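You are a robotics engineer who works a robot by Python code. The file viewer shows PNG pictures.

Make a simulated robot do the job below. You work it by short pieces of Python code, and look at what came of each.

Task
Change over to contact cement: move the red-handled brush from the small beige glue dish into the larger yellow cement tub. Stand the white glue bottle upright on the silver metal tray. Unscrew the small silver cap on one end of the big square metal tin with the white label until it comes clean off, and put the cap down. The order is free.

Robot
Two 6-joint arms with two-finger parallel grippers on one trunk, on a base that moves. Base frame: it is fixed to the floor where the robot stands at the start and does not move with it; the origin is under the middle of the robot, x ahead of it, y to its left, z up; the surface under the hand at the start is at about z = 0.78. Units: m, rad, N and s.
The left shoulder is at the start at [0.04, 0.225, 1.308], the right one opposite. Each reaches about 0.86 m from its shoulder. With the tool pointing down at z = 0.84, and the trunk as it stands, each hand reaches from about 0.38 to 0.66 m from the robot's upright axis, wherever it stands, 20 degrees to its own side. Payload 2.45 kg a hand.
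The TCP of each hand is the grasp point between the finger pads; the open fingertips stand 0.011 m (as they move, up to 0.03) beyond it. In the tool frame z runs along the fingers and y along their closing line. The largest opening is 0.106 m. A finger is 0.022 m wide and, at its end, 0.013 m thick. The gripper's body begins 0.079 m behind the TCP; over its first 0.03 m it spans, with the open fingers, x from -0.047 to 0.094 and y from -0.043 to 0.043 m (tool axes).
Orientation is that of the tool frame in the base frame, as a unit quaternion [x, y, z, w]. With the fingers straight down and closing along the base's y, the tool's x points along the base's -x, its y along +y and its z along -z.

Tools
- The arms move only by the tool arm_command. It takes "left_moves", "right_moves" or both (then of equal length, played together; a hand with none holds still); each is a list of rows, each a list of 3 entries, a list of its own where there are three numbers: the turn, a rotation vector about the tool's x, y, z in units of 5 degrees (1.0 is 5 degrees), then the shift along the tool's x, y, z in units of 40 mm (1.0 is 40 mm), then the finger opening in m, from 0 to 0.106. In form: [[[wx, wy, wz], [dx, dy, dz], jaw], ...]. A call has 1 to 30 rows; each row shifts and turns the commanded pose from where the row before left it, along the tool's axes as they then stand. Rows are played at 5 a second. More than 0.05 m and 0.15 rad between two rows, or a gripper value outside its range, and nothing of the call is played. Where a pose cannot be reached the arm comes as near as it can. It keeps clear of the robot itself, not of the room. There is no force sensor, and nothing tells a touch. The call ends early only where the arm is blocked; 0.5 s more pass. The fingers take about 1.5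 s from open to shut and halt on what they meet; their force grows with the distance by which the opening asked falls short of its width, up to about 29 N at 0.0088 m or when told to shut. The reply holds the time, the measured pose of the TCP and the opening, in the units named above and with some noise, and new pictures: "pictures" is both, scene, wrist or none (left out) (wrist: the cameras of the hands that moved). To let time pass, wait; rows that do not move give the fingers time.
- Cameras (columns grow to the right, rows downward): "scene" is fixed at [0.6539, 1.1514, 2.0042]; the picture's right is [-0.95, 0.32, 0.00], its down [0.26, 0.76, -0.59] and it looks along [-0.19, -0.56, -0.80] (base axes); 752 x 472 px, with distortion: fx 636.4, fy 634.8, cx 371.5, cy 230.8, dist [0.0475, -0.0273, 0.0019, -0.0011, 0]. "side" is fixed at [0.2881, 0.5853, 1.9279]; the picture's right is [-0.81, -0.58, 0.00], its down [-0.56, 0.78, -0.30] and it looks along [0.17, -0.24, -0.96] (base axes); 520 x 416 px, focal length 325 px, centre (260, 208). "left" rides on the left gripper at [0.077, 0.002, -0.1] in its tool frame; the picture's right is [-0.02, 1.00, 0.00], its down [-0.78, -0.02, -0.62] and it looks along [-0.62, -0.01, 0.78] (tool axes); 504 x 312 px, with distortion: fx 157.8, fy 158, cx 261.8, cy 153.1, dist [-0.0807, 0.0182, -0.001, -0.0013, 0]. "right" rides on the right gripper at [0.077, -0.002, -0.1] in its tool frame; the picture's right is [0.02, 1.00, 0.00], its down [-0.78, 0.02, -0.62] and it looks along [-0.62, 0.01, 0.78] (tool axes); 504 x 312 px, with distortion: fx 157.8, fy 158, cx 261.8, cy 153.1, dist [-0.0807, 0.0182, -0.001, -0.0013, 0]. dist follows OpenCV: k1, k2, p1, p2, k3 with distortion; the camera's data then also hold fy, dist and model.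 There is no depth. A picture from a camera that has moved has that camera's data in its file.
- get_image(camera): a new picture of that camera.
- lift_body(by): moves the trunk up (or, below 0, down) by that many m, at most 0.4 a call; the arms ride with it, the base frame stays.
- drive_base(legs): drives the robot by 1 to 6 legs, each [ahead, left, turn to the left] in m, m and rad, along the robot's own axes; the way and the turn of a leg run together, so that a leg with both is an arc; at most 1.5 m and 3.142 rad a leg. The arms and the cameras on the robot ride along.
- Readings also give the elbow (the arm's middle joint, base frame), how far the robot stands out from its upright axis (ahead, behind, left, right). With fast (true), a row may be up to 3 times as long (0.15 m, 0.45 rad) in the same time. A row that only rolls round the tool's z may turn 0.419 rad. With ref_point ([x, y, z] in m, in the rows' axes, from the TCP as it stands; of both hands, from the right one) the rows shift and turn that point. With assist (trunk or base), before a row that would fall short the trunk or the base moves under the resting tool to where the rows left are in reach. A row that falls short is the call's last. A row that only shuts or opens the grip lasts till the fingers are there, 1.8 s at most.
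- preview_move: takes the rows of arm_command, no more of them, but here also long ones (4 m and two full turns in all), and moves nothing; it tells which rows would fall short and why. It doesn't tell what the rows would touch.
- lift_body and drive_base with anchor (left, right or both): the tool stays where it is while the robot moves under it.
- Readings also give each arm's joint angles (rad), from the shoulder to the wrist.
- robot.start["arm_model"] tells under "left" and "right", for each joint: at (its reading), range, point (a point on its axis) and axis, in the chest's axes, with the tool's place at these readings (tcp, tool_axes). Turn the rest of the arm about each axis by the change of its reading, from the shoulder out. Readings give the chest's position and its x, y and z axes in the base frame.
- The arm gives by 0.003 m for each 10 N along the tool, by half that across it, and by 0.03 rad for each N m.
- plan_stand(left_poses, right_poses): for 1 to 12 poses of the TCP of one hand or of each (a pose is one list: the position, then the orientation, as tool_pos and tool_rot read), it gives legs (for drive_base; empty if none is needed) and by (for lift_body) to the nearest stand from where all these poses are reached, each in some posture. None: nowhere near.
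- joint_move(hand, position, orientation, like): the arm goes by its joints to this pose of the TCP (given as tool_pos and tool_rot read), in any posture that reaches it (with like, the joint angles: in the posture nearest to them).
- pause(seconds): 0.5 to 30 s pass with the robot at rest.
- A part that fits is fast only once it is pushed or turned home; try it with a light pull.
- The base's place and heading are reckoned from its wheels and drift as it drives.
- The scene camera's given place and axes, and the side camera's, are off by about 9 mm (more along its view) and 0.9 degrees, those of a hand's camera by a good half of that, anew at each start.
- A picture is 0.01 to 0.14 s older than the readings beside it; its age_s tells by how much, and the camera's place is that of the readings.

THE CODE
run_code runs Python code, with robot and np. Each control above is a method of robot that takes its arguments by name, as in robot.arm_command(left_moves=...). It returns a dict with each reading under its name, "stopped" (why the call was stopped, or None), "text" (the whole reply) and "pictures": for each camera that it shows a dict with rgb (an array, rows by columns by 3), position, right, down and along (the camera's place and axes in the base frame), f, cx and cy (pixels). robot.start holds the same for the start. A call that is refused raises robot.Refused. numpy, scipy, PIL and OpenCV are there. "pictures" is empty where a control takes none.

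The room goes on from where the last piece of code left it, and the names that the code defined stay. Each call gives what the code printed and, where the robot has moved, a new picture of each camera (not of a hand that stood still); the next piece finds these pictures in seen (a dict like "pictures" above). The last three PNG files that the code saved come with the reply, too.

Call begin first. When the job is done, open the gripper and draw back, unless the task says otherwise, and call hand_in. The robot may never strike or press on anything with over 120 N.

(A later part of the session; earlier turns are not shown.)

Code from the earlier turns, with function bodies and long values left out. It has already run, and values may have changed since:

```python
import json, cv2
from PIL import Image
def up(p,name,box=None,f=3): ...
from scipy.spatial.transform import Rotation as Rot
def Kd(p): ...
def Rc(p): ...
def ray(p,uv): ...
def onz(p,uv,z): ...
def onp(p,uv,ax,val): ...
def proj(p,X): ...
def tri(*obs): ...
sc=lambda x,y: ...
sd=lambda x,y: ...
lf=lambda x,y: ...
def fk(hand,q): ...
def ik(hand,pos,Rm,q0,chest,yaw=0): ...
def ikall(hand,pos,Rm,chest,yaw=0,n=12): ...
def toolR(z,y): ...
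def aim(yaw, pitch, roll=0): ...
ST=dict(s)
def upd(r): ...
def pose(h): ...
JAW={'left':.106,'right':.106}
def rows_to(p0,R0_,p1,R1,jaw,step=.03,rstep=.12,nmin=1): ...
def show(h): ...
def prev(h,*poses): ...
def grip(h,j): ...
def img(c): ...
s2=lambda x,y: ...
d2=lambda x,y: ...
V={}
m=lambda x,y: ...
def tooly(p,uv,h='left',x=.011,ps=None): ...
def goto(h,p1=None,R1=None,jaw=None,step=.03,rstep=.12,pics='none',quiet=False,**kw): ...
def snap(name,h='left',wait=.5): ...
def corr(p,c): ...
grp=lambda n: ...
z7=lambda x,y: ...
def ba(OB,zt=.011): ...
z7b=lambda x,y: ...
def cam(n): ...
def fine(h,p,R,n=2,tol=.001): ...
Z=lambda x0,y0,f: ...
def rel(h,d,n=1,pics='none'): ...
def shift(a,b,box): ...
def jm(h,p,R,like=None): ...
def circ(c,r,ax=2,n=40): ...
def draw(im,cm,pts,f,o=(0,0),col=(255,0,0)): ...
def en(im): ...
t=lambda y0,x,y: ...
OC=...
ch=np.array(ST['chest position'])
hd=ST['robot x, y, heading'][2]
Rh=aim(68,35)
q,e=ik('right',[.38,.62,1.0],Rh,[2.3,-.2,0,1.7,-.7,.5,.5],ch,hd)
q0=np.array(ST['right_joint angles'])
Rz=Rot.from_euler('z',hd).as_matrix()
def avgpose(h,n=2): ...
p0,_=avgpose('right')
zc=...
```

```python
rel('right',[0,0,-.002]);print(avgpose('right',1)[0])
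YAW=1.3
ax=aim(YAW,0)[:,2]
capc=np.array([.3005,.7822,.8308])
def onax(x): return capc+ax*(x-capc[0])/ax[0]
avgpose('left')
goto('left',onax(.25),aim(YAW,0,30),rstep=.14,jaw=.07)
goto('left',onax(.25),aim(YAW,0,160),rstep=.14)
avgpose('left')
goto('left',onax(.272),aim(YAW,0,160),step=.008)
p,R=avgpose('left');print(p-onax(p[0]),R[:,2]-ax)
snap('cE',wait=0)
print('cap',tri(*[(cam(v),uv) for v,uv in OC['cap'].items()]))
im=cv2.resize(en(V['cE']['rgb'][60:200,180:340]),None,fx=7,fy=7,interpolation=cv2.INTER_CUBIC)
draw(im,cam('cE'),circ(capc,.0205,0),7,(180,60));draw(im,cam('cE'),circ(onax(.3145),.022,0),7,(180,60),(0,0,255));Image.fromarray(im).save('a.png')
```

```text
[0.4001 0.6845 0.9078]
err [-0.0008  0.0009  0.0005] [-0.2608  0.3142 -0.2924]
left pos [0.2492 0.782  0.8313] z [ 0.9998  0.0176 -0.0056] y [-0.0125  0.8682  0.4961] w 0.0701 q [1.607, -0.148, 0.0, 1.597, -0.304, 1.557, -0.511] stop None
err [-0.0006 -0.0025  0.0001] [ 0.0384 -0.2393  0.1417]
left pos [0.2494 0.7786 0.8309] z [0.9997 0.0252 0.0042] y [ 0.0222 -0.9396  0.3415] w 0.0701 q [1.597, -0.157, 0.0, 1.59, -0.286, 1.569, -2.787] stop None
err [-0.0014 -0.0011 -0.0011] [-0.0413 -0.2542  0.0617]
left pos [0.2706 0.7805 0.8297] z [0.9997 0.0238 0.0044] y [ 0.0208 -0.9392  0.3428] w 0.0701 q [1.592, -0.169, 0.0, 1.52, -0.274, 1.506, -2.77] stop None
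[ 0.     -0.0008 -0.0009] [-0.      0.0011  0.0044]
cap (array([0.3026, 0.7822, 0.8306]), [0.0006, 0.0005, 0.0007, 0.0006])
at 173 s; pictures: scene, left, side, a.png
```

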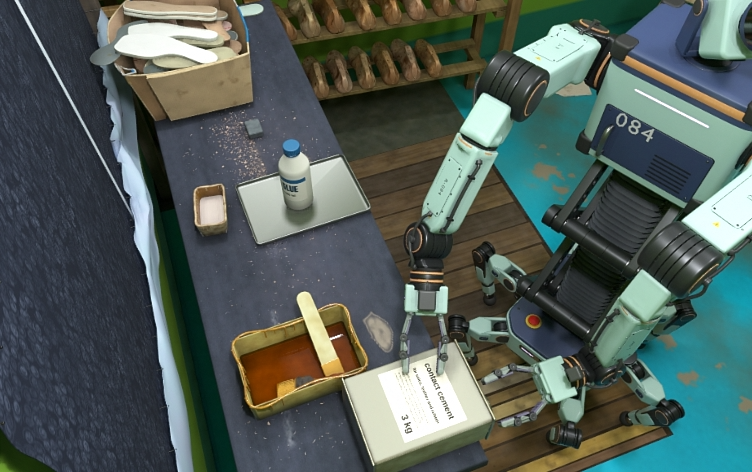

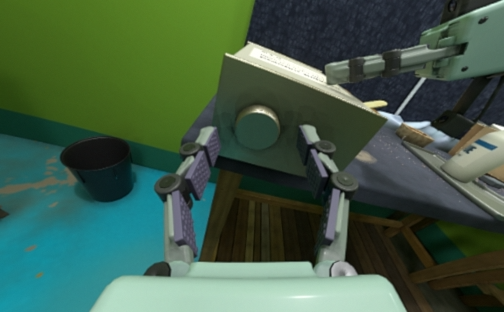

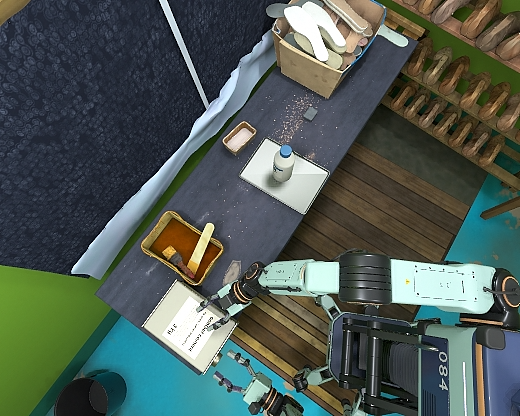

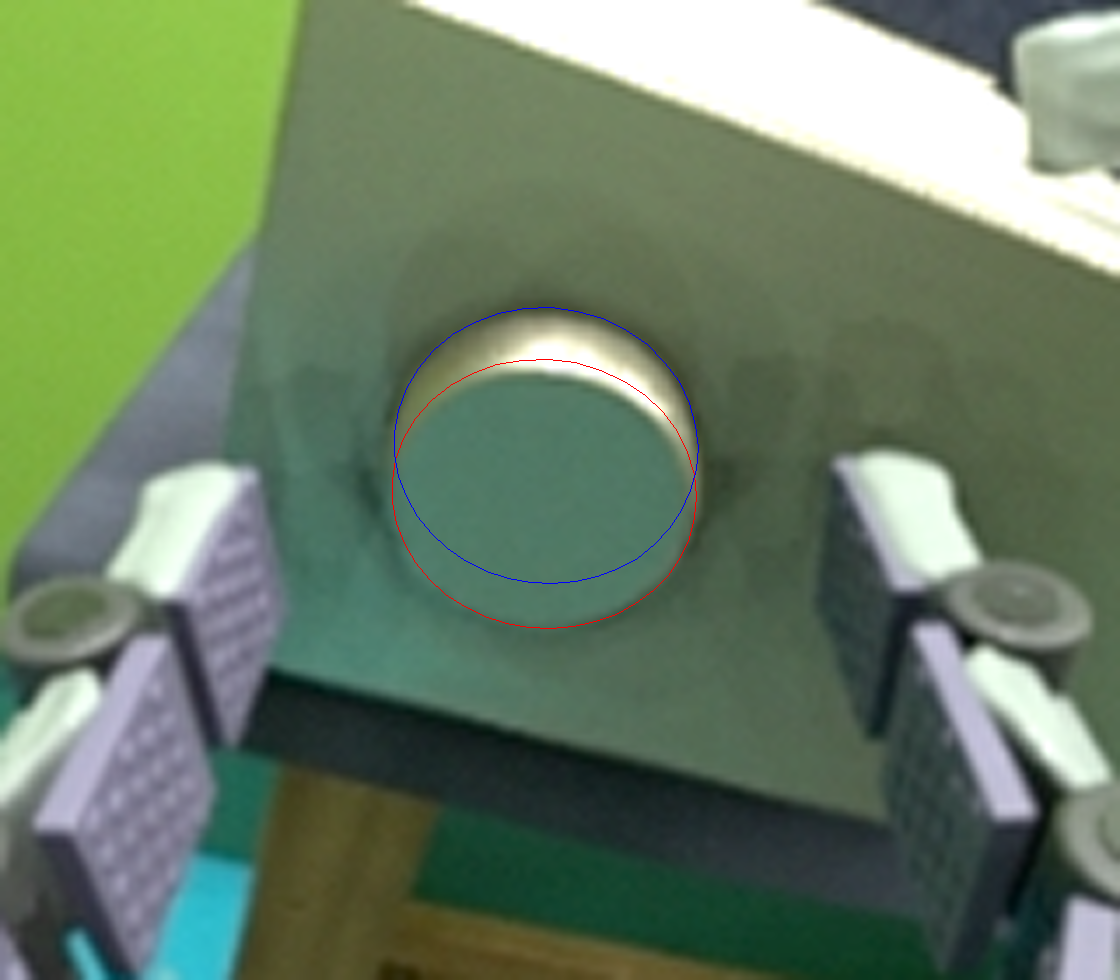

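```python
JAW['left']=.054
rel('left',onax(.2895)-p,n=5)
p,R=avgpose('left');print(p,p-onax(p[0]),R[:,2]-ax)
snap('cF',wait=0)
upd(robot.arm_command(left_moves=[[[0,0,0],[0,0,0],j] for j in(.048,.044)],pictures='none'))
grip('left',.02)
p,R=avgpose('left');print(p,p-onax(p[0]),R[:,2]-ax)
snap('cG',wait=0)
up(np.hstack([V[k]['rgb'][60:200,190:330] for k in('cF','cG')]),'a.png',None,6)
V['S10']=img('scene');up(V['S10'],'b.png',(420,330,580,472),7)
V['D10']=img('side');up(V['D10'],'c.png',(180,310,290,416),9)
```

```text
[0.2901 0.7813 0.8314] [ 0.     -0.0007  0.0006] [ 0.0001 -0.0036  0.0024]
left pos [0.2889 0.782  0.8318] z [0.9999 0.0165 0.0043] y [ 0.0141 -0.9399  0.3412] w 0.0424 q [1.581, -0.173, 0.0, 1.45, -0.279, 1.449, -2.756] stop None
[0.2889 0.782  0.8318] [0.     0.0001 0.001 ] [ 0.0001 -0.0034  0.0038]
at 178 s; pictures: scene, left, side, a.png, b.png, c.png
```

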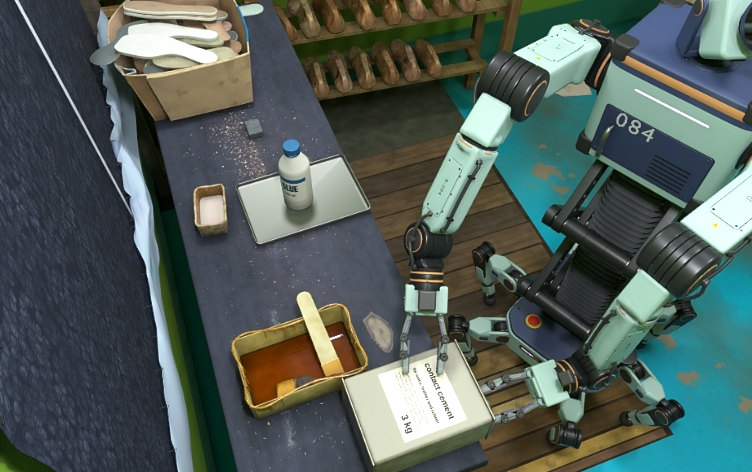

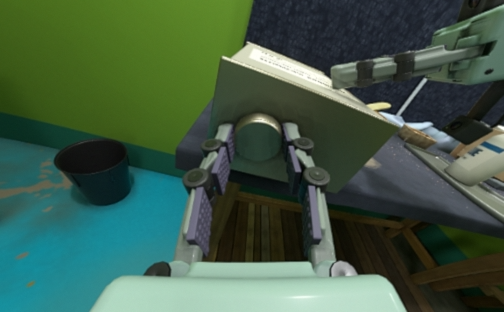

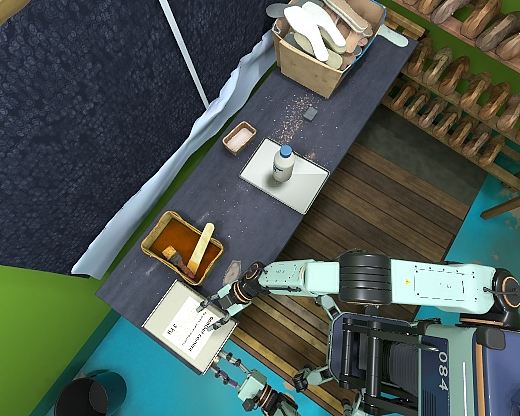

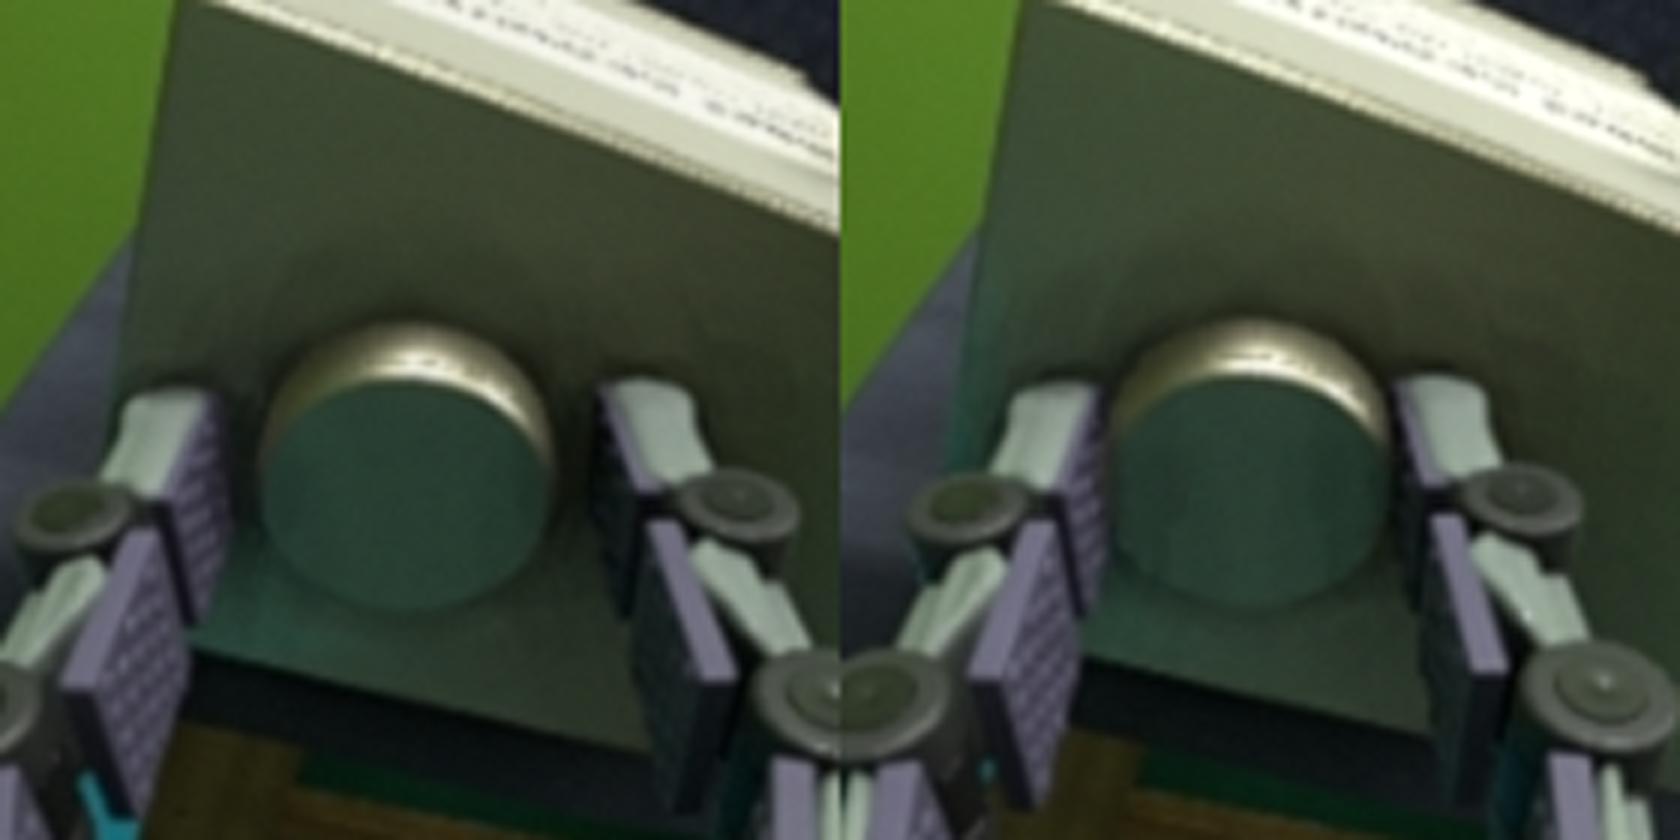

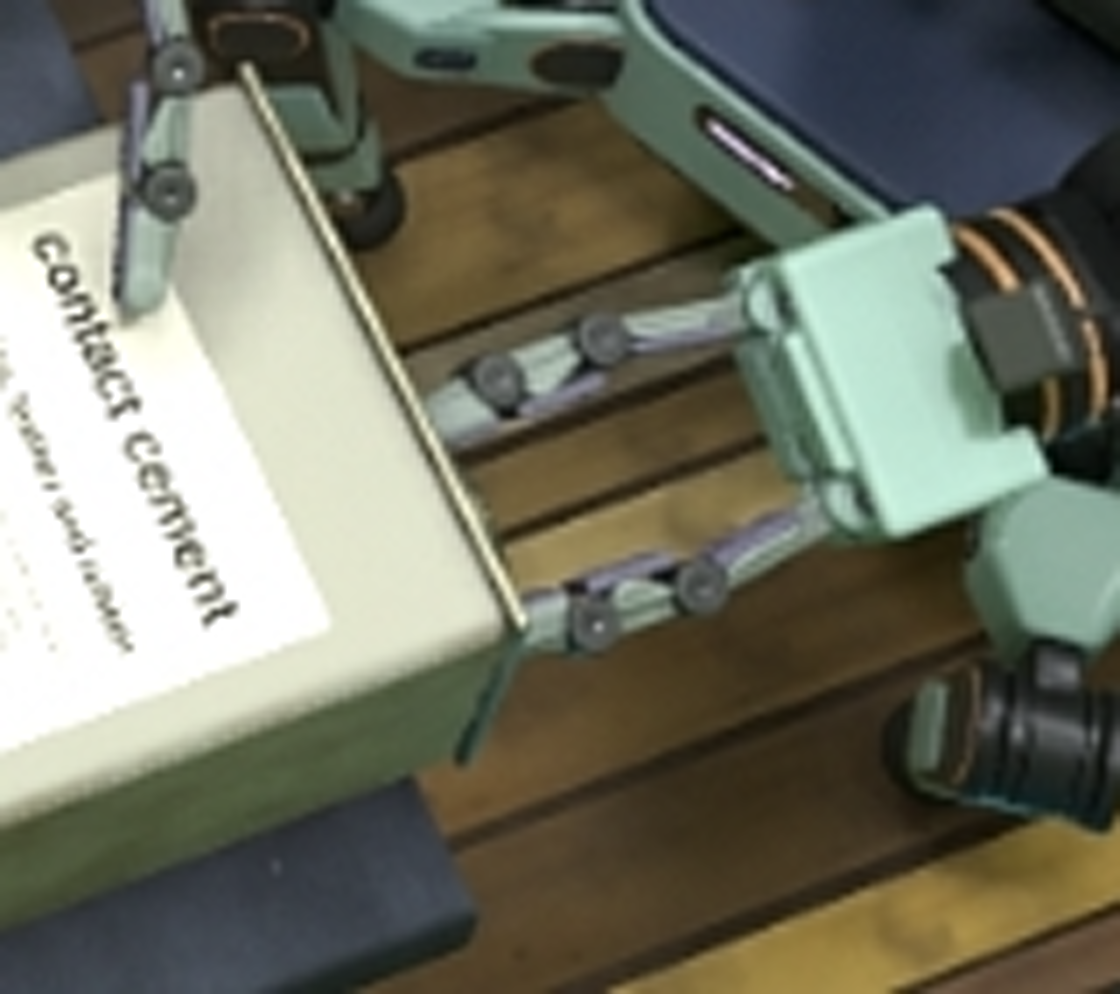

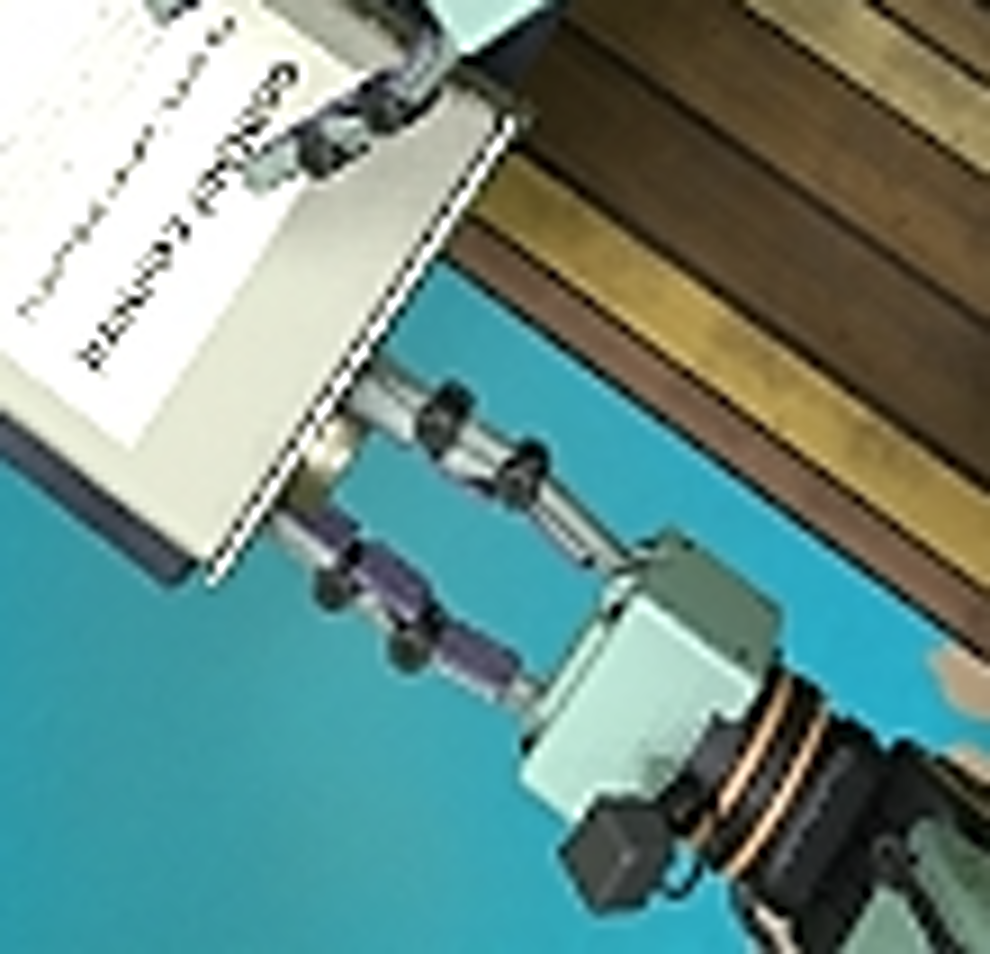

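```python
def turn(deg,pitch=.003,per=5.):
    n=int(np.ceil(abs(deg)/per));rows=[[[0,0,deg/n/5],[0,0,pitch*deg/360/n/.04],JAW['left']]]*n
    for i in range(0,n,30):
        r=upd(robot.arm_command(left_moves=rows[i:i+30],pictures='none'))
        ex=[l for l in r['text'].split('\n') if l.split(':')[0] not in r]
        if ex or r['stopped']: print('NOTE',ex,r['stopped']);break
def rep():
    p,R=avgpose('left',1);roll=np.degrees(Rot.from_matrix(aim(YAW,0).T@R).as_rotvec()[2])
    print('x %.4f'%p[0],'off',(p-onax(p[0]))[1:],'tilt',(R[:,2]-ax)[1:],'roll %.1f'%roll,'w',ST['left_gripper_width'],'right',ST['right_tool_pos'])
turn(-15,per=2.5);rep()
turn(-30,per=4);rep()
snap('cH',wait=0)
V['S11']=img('scene');print('tin shift px',shift(V['S10'],V['S11'],(345,385,470,470)))
up(np.hstack([V[k]['rgb'][60:200,190:330] for k in('cG','cH')]),'a.png',None,6)
```

```text
x 0.2886 off [0.0017 0.001 ] tilt [-0.0052 -0.001 ] roll 145.6 w 0.0424 right [0.4001, 0.6844, 0.9078]
x 0.2883 off [0.002  0.0006] tilt [-0.0059  0.0027] roll 115.2 w 0.0424 right [0.4001, 0.6844, 0.9078]
tin shift px [-0.0054 -0.0045]
at 183 s; pictures: scene, left, side, a.png
```

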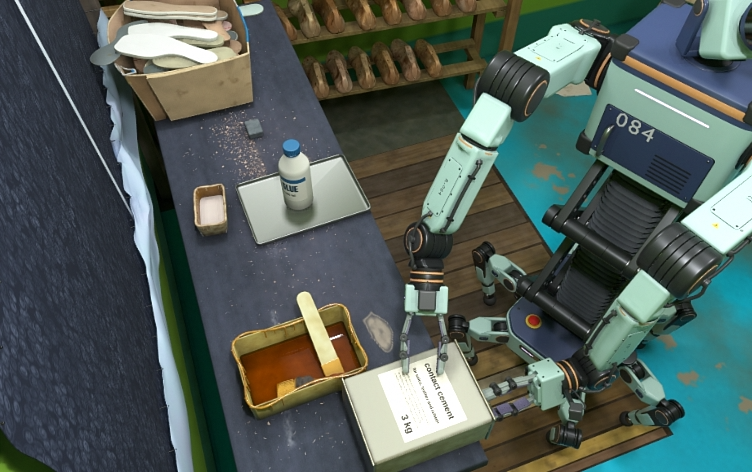

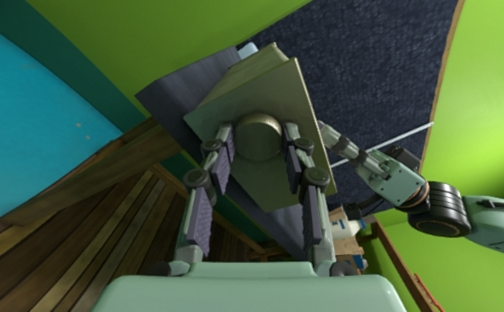

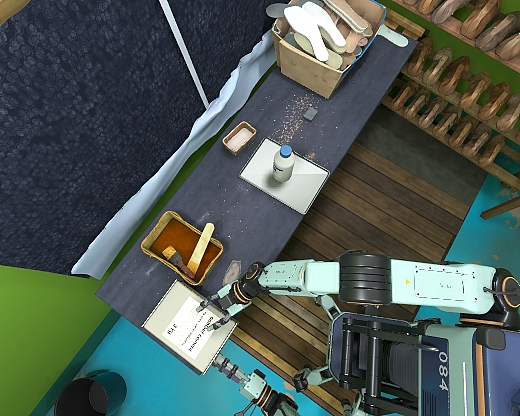

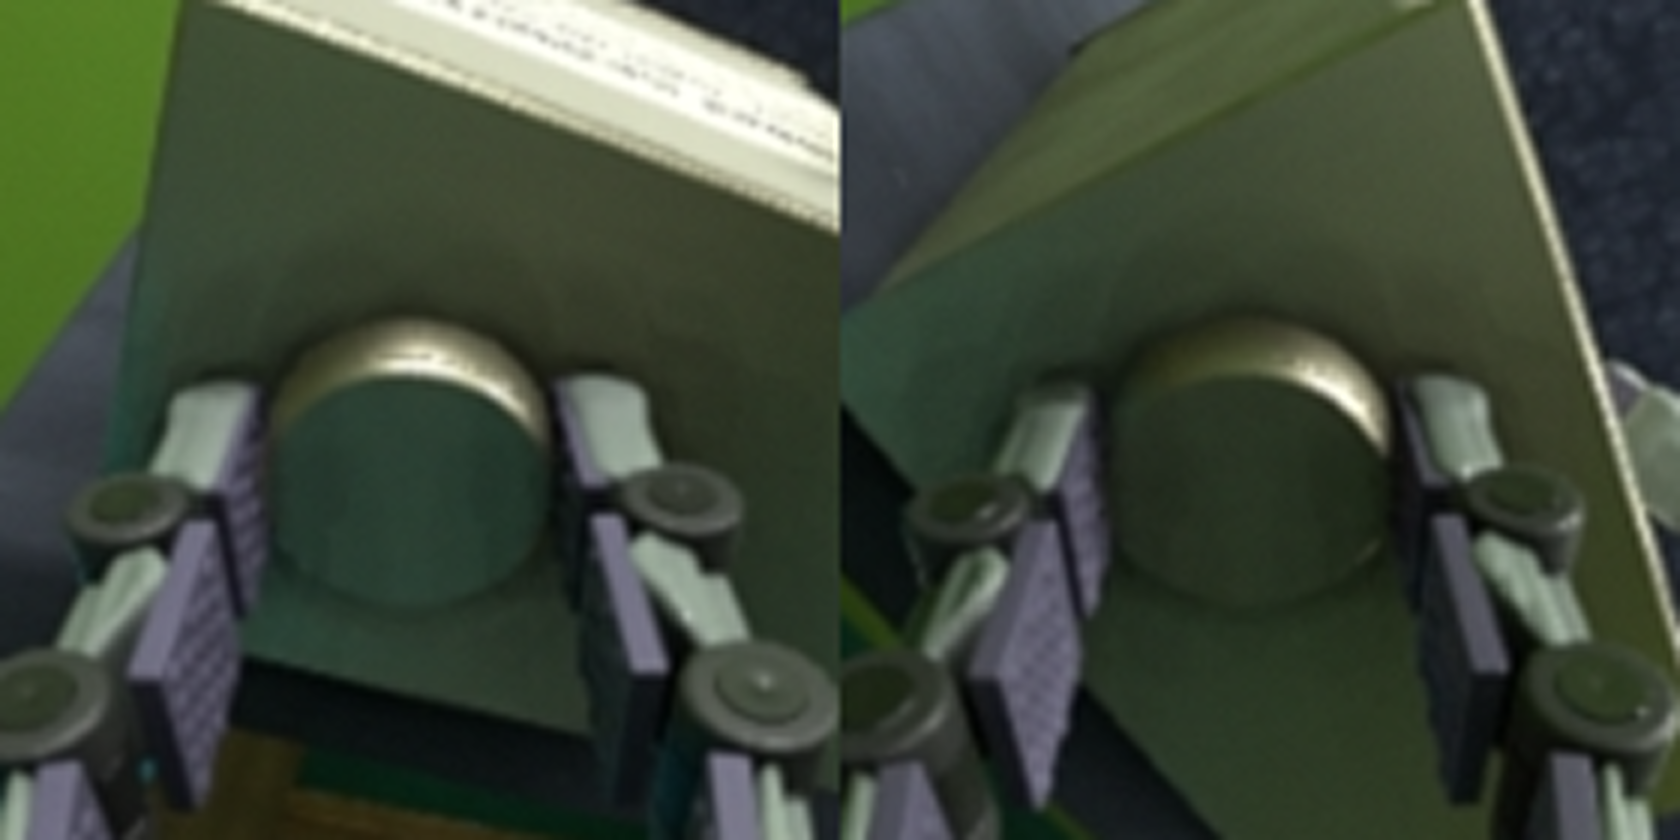

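```python
ims=[]
for k in range(3):
    turn(-92,per=6);rep();ims.append(snap('cI%d'%k,wait=0))
V['S11']=img('scene');print('tin shift px',shift(V['S10'],V['S11'],(345,385,470,470)))
up(np.hstack([en(p['rgb'][80:190,205:315]) for p in ims]),'a.png',None,5)
V['D11']=img('side');up(np.hstack([V[k]['rgb'][330:400,190:260] for k in('D10','D11')]),'c.png',None,11)
show('left')
```

```text
x 0.2876 off [ 0.0008 -0.0008] tilt [-0.0033 -0.0032] roll 23.1 w 0.0424 right [0.4001, 0.6844, 0.9078]
x 0.2862 off [ 0.0008 -0.0001] tilt [-0.0089  0.0025] roll -69.0 w 0.0424 right [0.4001, 0.6844, 0.9078]
x 0.2869 off [0.0002 0.0001] tilt [-0.0025 -0.0009] roll -161.1 w 0.0424 right [0.3999, 0.6843, 0.9078]
tin shift px [-0.0943  0.0034]
left pos [0.2869 0.7821 0.8309] z [ 0.9998  0.0202 -0.0009] y [ 0.0188 -0.946  -0.3237] w 0.0424 q [1.585, -0.173, 0.0, 1.461, -0.278, 1.45, 2.845] stop None
at 196 s; pictures: scene, left, side, a.png, c.png
```

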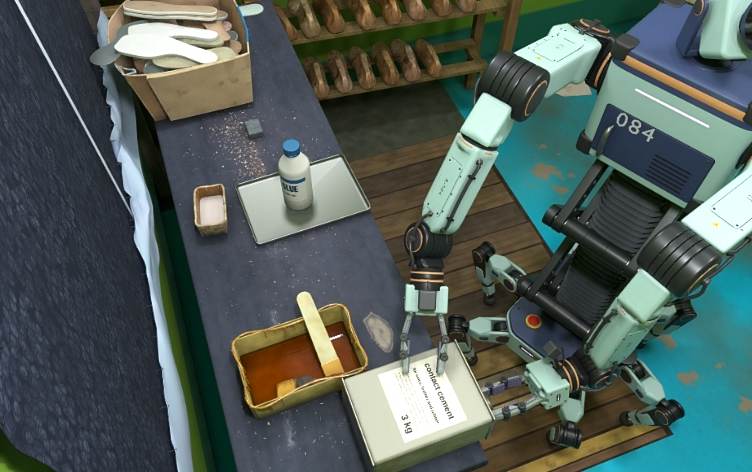

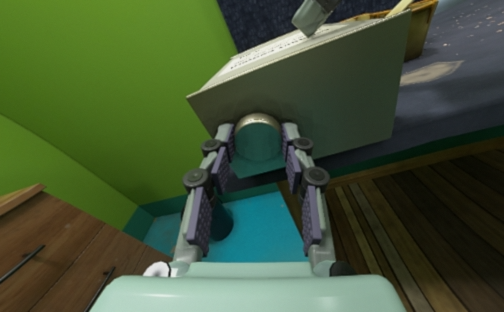

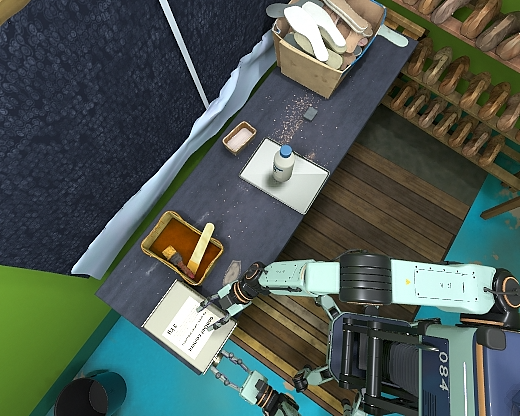

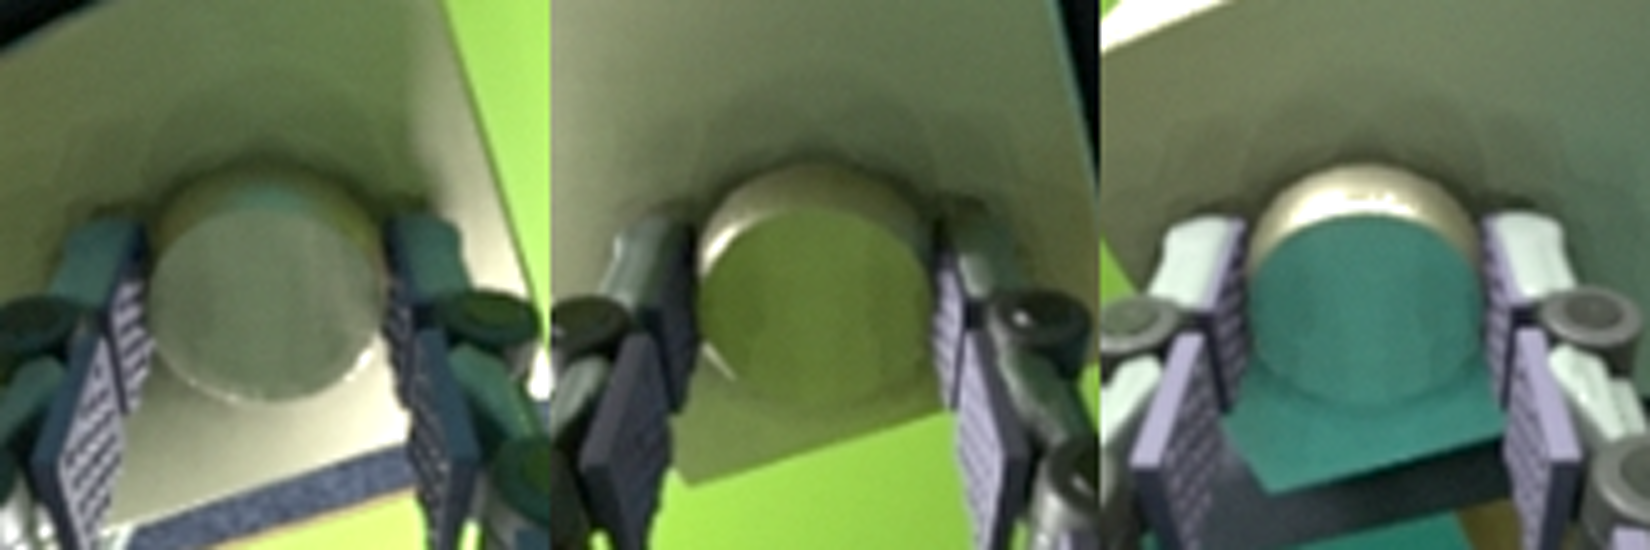

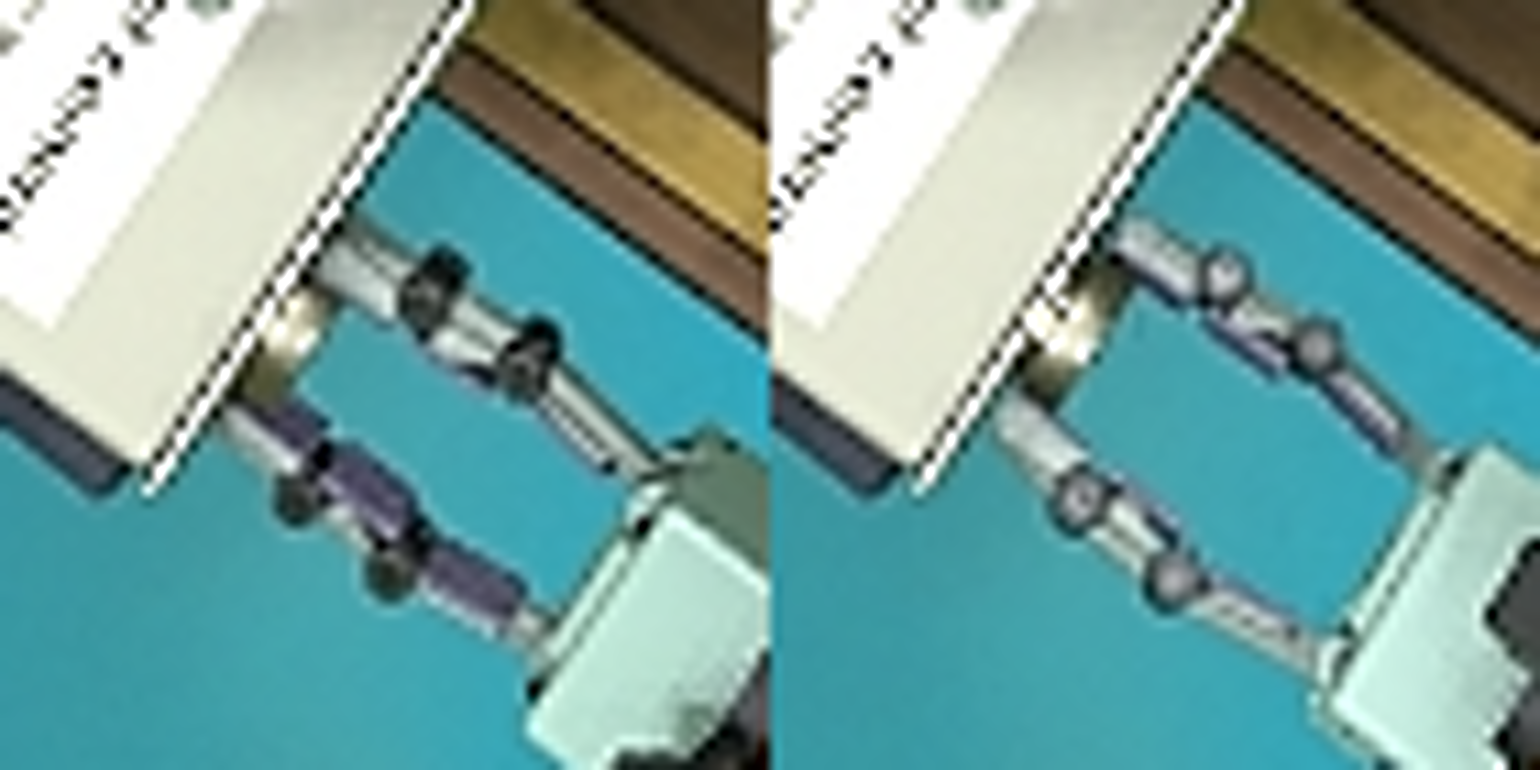

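```python
def axial(d,n=2):
    return upd(robot.arm_command(left_moves=[[[0,0,0],[0,0,d/n/.04],JAW['left']]]*n,pictures='none'))
def pull(steps=(.0015,.0015)):
    rep();a=snap('pa',wait=0);s0=img('scene');tot=0
    for d in steps:
        axial(-d);tot+=d;rep();b=snap('pb',wait=0)
        print(' pulled',tot,'cap px',shift(a,b,(240,112,278,150)),'tin px',shift(a,b,(200,30,400,100)),'scene tin',shift(s0,img('scene'),(345,385,470,470)))
    return tot
tot=pull()
up(np.hstack([en(V[k]['rgb'][60:190,190:330]) for k in('pa','pb')]),'a.png',None,6)
```

```text
x 0.2869 off [0.0002 0.0001] tilt [-0.0039 -0.0012] roll -161.2 w 0.0424 right [0.3999, 0.6843, 0.9078]
x 0.2869 off [0.0002 0.0002] tilt [-0.0066 -0.0016] roll -161.0 w 0.0424 right [0.3999, 0.6842, 0.9078]
 pulled 0.0015 cap px [-0.0042  0.0121] tin px [ 0.0026 -0.0522] scene tin [0.0005 0.0047]
x 0.2869 off [0.0002 0.0002] tilt [-0.0036 -0.0025] roll -161.0 w 0.0424 right [0.3999, 0.6842, 0.9078]
 pulled 0.003 cap px [-0.014   0.0412] tin px [ 0.022  -0.0699] scene tin [-0.0101  0.0077]
at 199 s; pictures: scene, side, a.png
```

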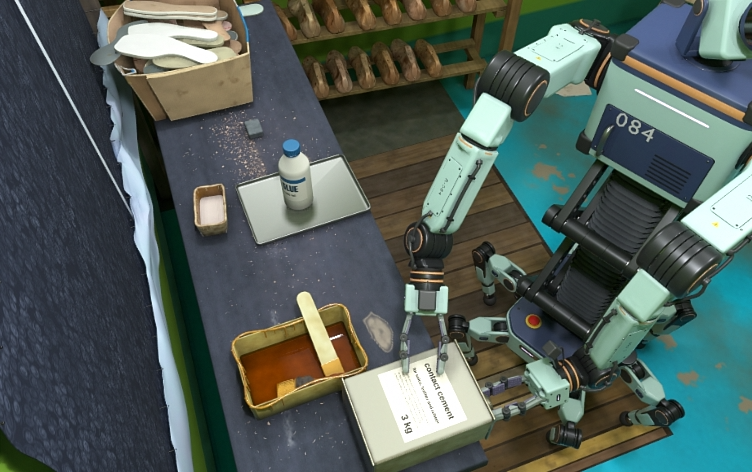

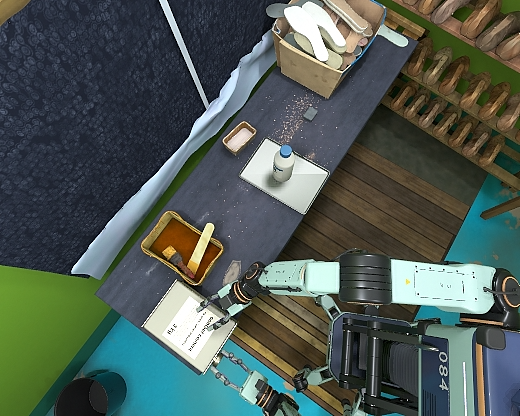

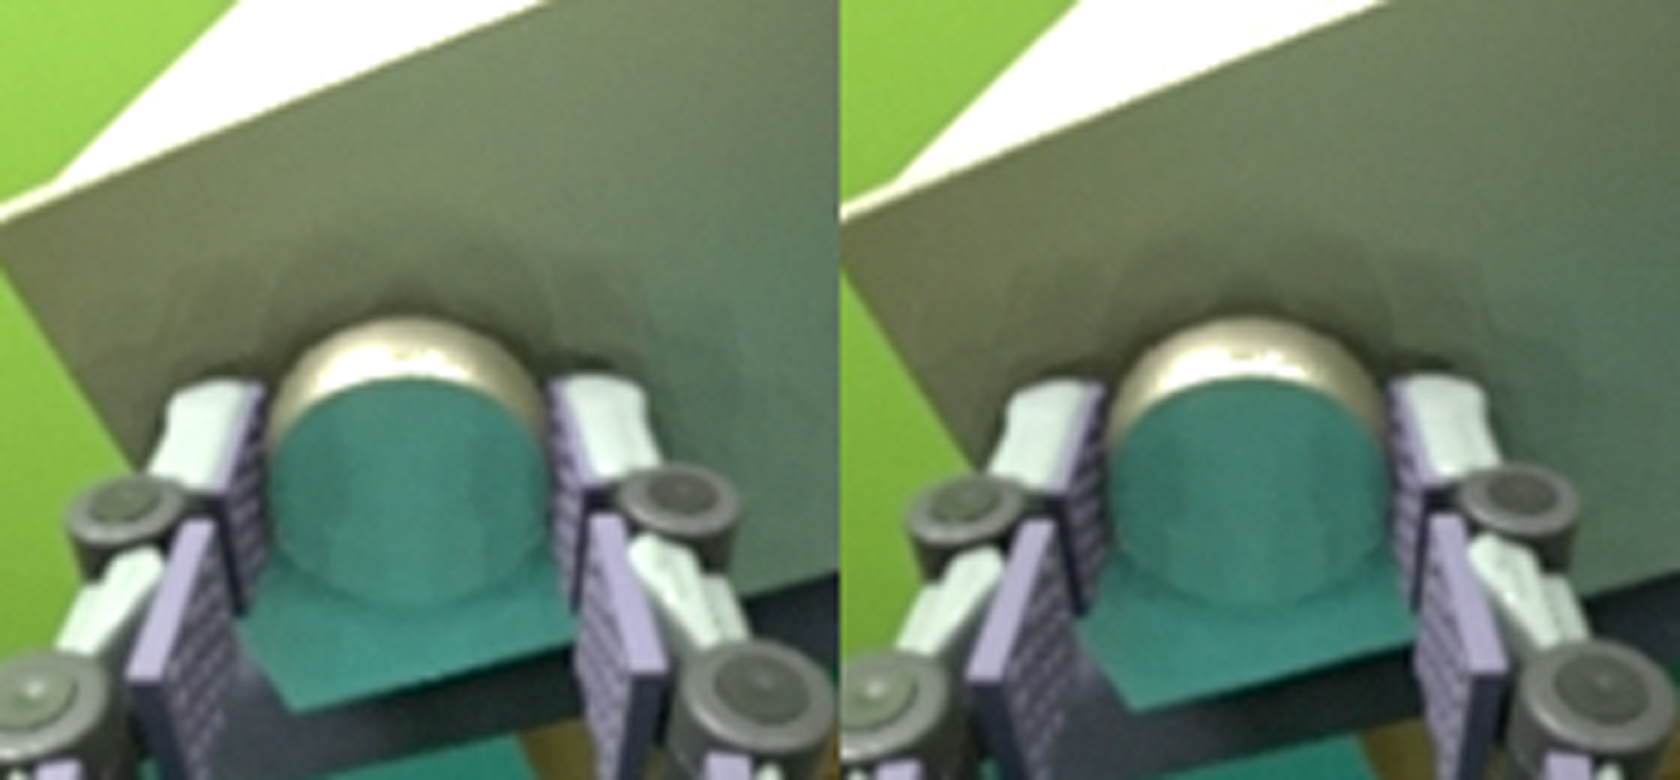

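```python
axial(tot);rep()
def rewind(deg):
    grip('left',.058);rep()
    turn(deg,pitch=0,per=12);rep()
    snap('rw',wait=0)
rewind(321)
up(np.hstack([en(V[k]['rgb'][60:190,190:330]) for k in('cF','rw')]),'a.png',None,6)
```

```text
x 0.2869 off [0.0002 0.0002] tilt [-0.0034 -0.0039] roll -161.0 w 0.0424 right [0.3999, 0.6842, 0.9078]
left pos [0.2904 0.7825 0.833 ] z [ 0.9998  0.0177 -0.0028] y [ 0.0158 -0.946  -0.3239] w 0.0578 q [1.588, -0.175, 0.0, 1.452, -0.276, 1.438, 2.848] stop None
x 0.2901 off [0.0007 0.0023] tilt [-0.0048 -0.0042] roll -161.1 w 0.0578 right [0.4009, 0.6843, 0.9061]
x 0.2905 off [-0.0007  0.0023] tilt [ 0.0015 -0.0014] roll 160.0 w 0.0578 right [0.4009, 0.6843, 0.9061]
at 207 s; pictures: scene, left, side, a.png
```

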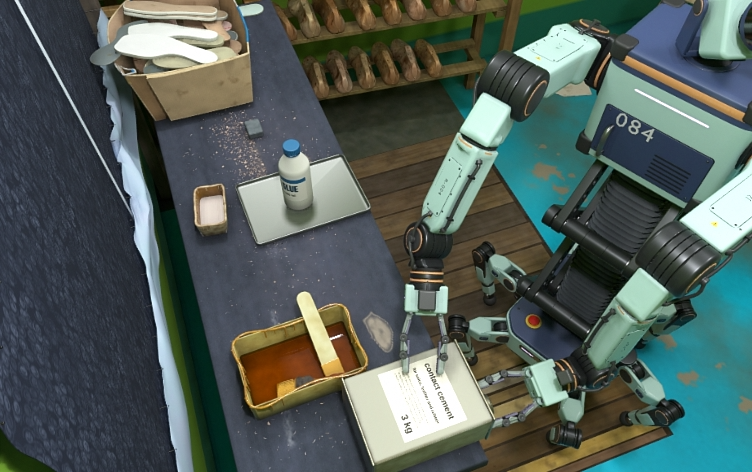

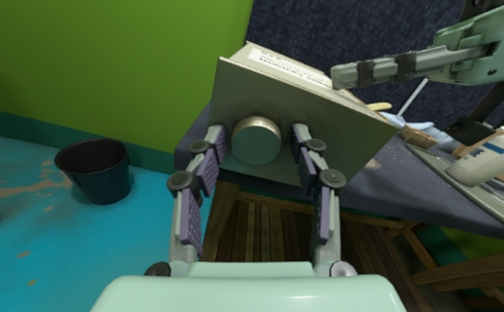

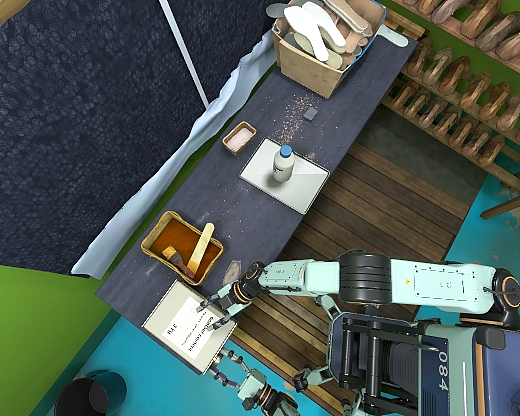

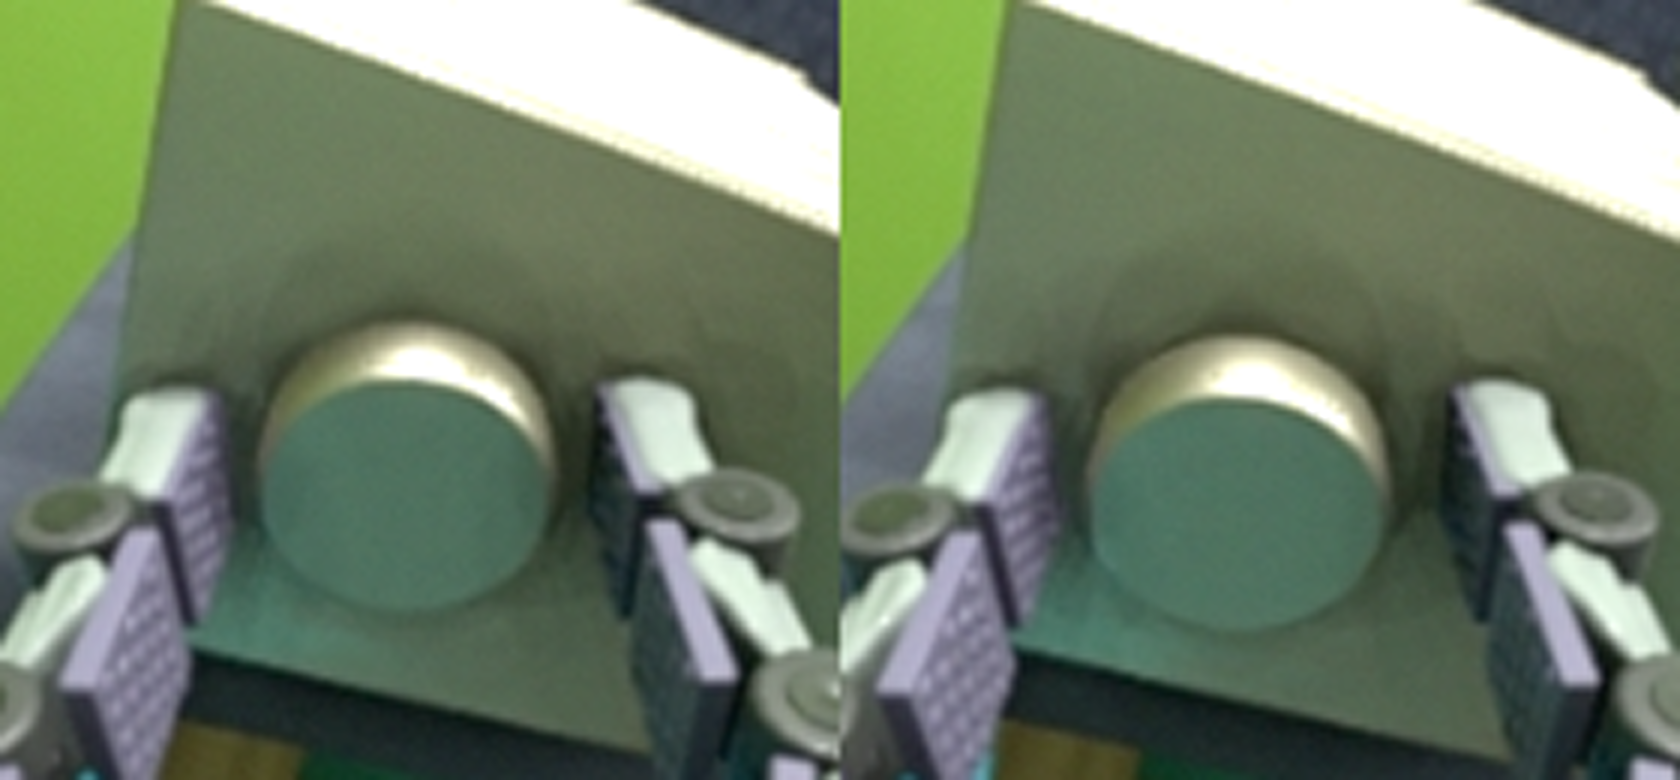

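```python
rel('left',[-.001,.0003,-.0012]);rep()
upd(robot.arm_command(left_moves=[[[0,0,0],[0,0,0],j] for j in(.05,.045)],pictures='none'))
grip('left',.02);rep();snap('g2',wait=0)
ims=[V['g2']]
for k in range(3):
    turn(-107,pitch=.0035,per=6);rep();ims.append(snap('cJ%d'%k,wait=0))
V['S11']=img('scene');print('tin shift px',shift(V['S10'],V['S11'],(345,385,470,470)))
up(np.hstack([en(p['rgb'][80:190,205:315]) for p in ims]),'a.png',None,4)
tot=pull((.003,))
V['D12']=img('side');up(np.hstack([V[k]['rgb'][330:400,190:260] for k in('D11','D12')]),'c.png',None,11)
```

```text
x 0.2887 off [-0.0005 -0.0005] tilt [-0.0011  0.0005] roll 160.0 w 0.0578 right [0.4009, 0.6843, 0.9061]
left pos [0.289  0.7833 0.8302] z [0.9998 0.0174 0.0013] y [ 0.016  -0.9403  0.3399] w 0.0428 q [1.58, -0.176, 0.0, 1.45, -0.274, 1.447, -2.758] stop None
x 0.2890 off [ 0.0014 -0.0006] tilt [-0.0052  0.0013] roll 160.1 w 0.0428 right [0.4009, 0.6843, 0.9061]
x 0.2881 off [ 0.0012 -0.0003] tilt [-0.0056 -0.0025] roll 53.5 w 0.0428 right [0.401, 0.6843, 0.9061]
x 0.2852 off [ 0.0001 -0.0011] tilt [-0.0037 -0.0001] roll -53.9 w 0.0428 right [0.401, 0.6843, 0.9061]
x 0.2829 off [ 0.0002 -0.0003] tilt [-0.0018  0.0036] roll -160.7 w 0.0428 right [0.401, 0.6843, 0.9061]
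tin shift px [-0.1046  0.0186]
x 0.2829 off [ 0.0003 -0.0003] tilt [-0.0046  0.0031] roll -160.7 w 0.0428 right [0.401, 0.6843, 0.9061]
x 0.2818 off [ 0.     -0.0007] tilt [-0.0046  0.0031] roll -160.7 w 0.0428 right [0.401, 0.6843, 0.9061]
 pulled 0.003 cap px [-0.076   0.0164] tin px [-0.4972 -0.11  ] scene tin [-0.001   0.0003]
at 227 s; pictures: scene, left, side, a.png, c.png
```

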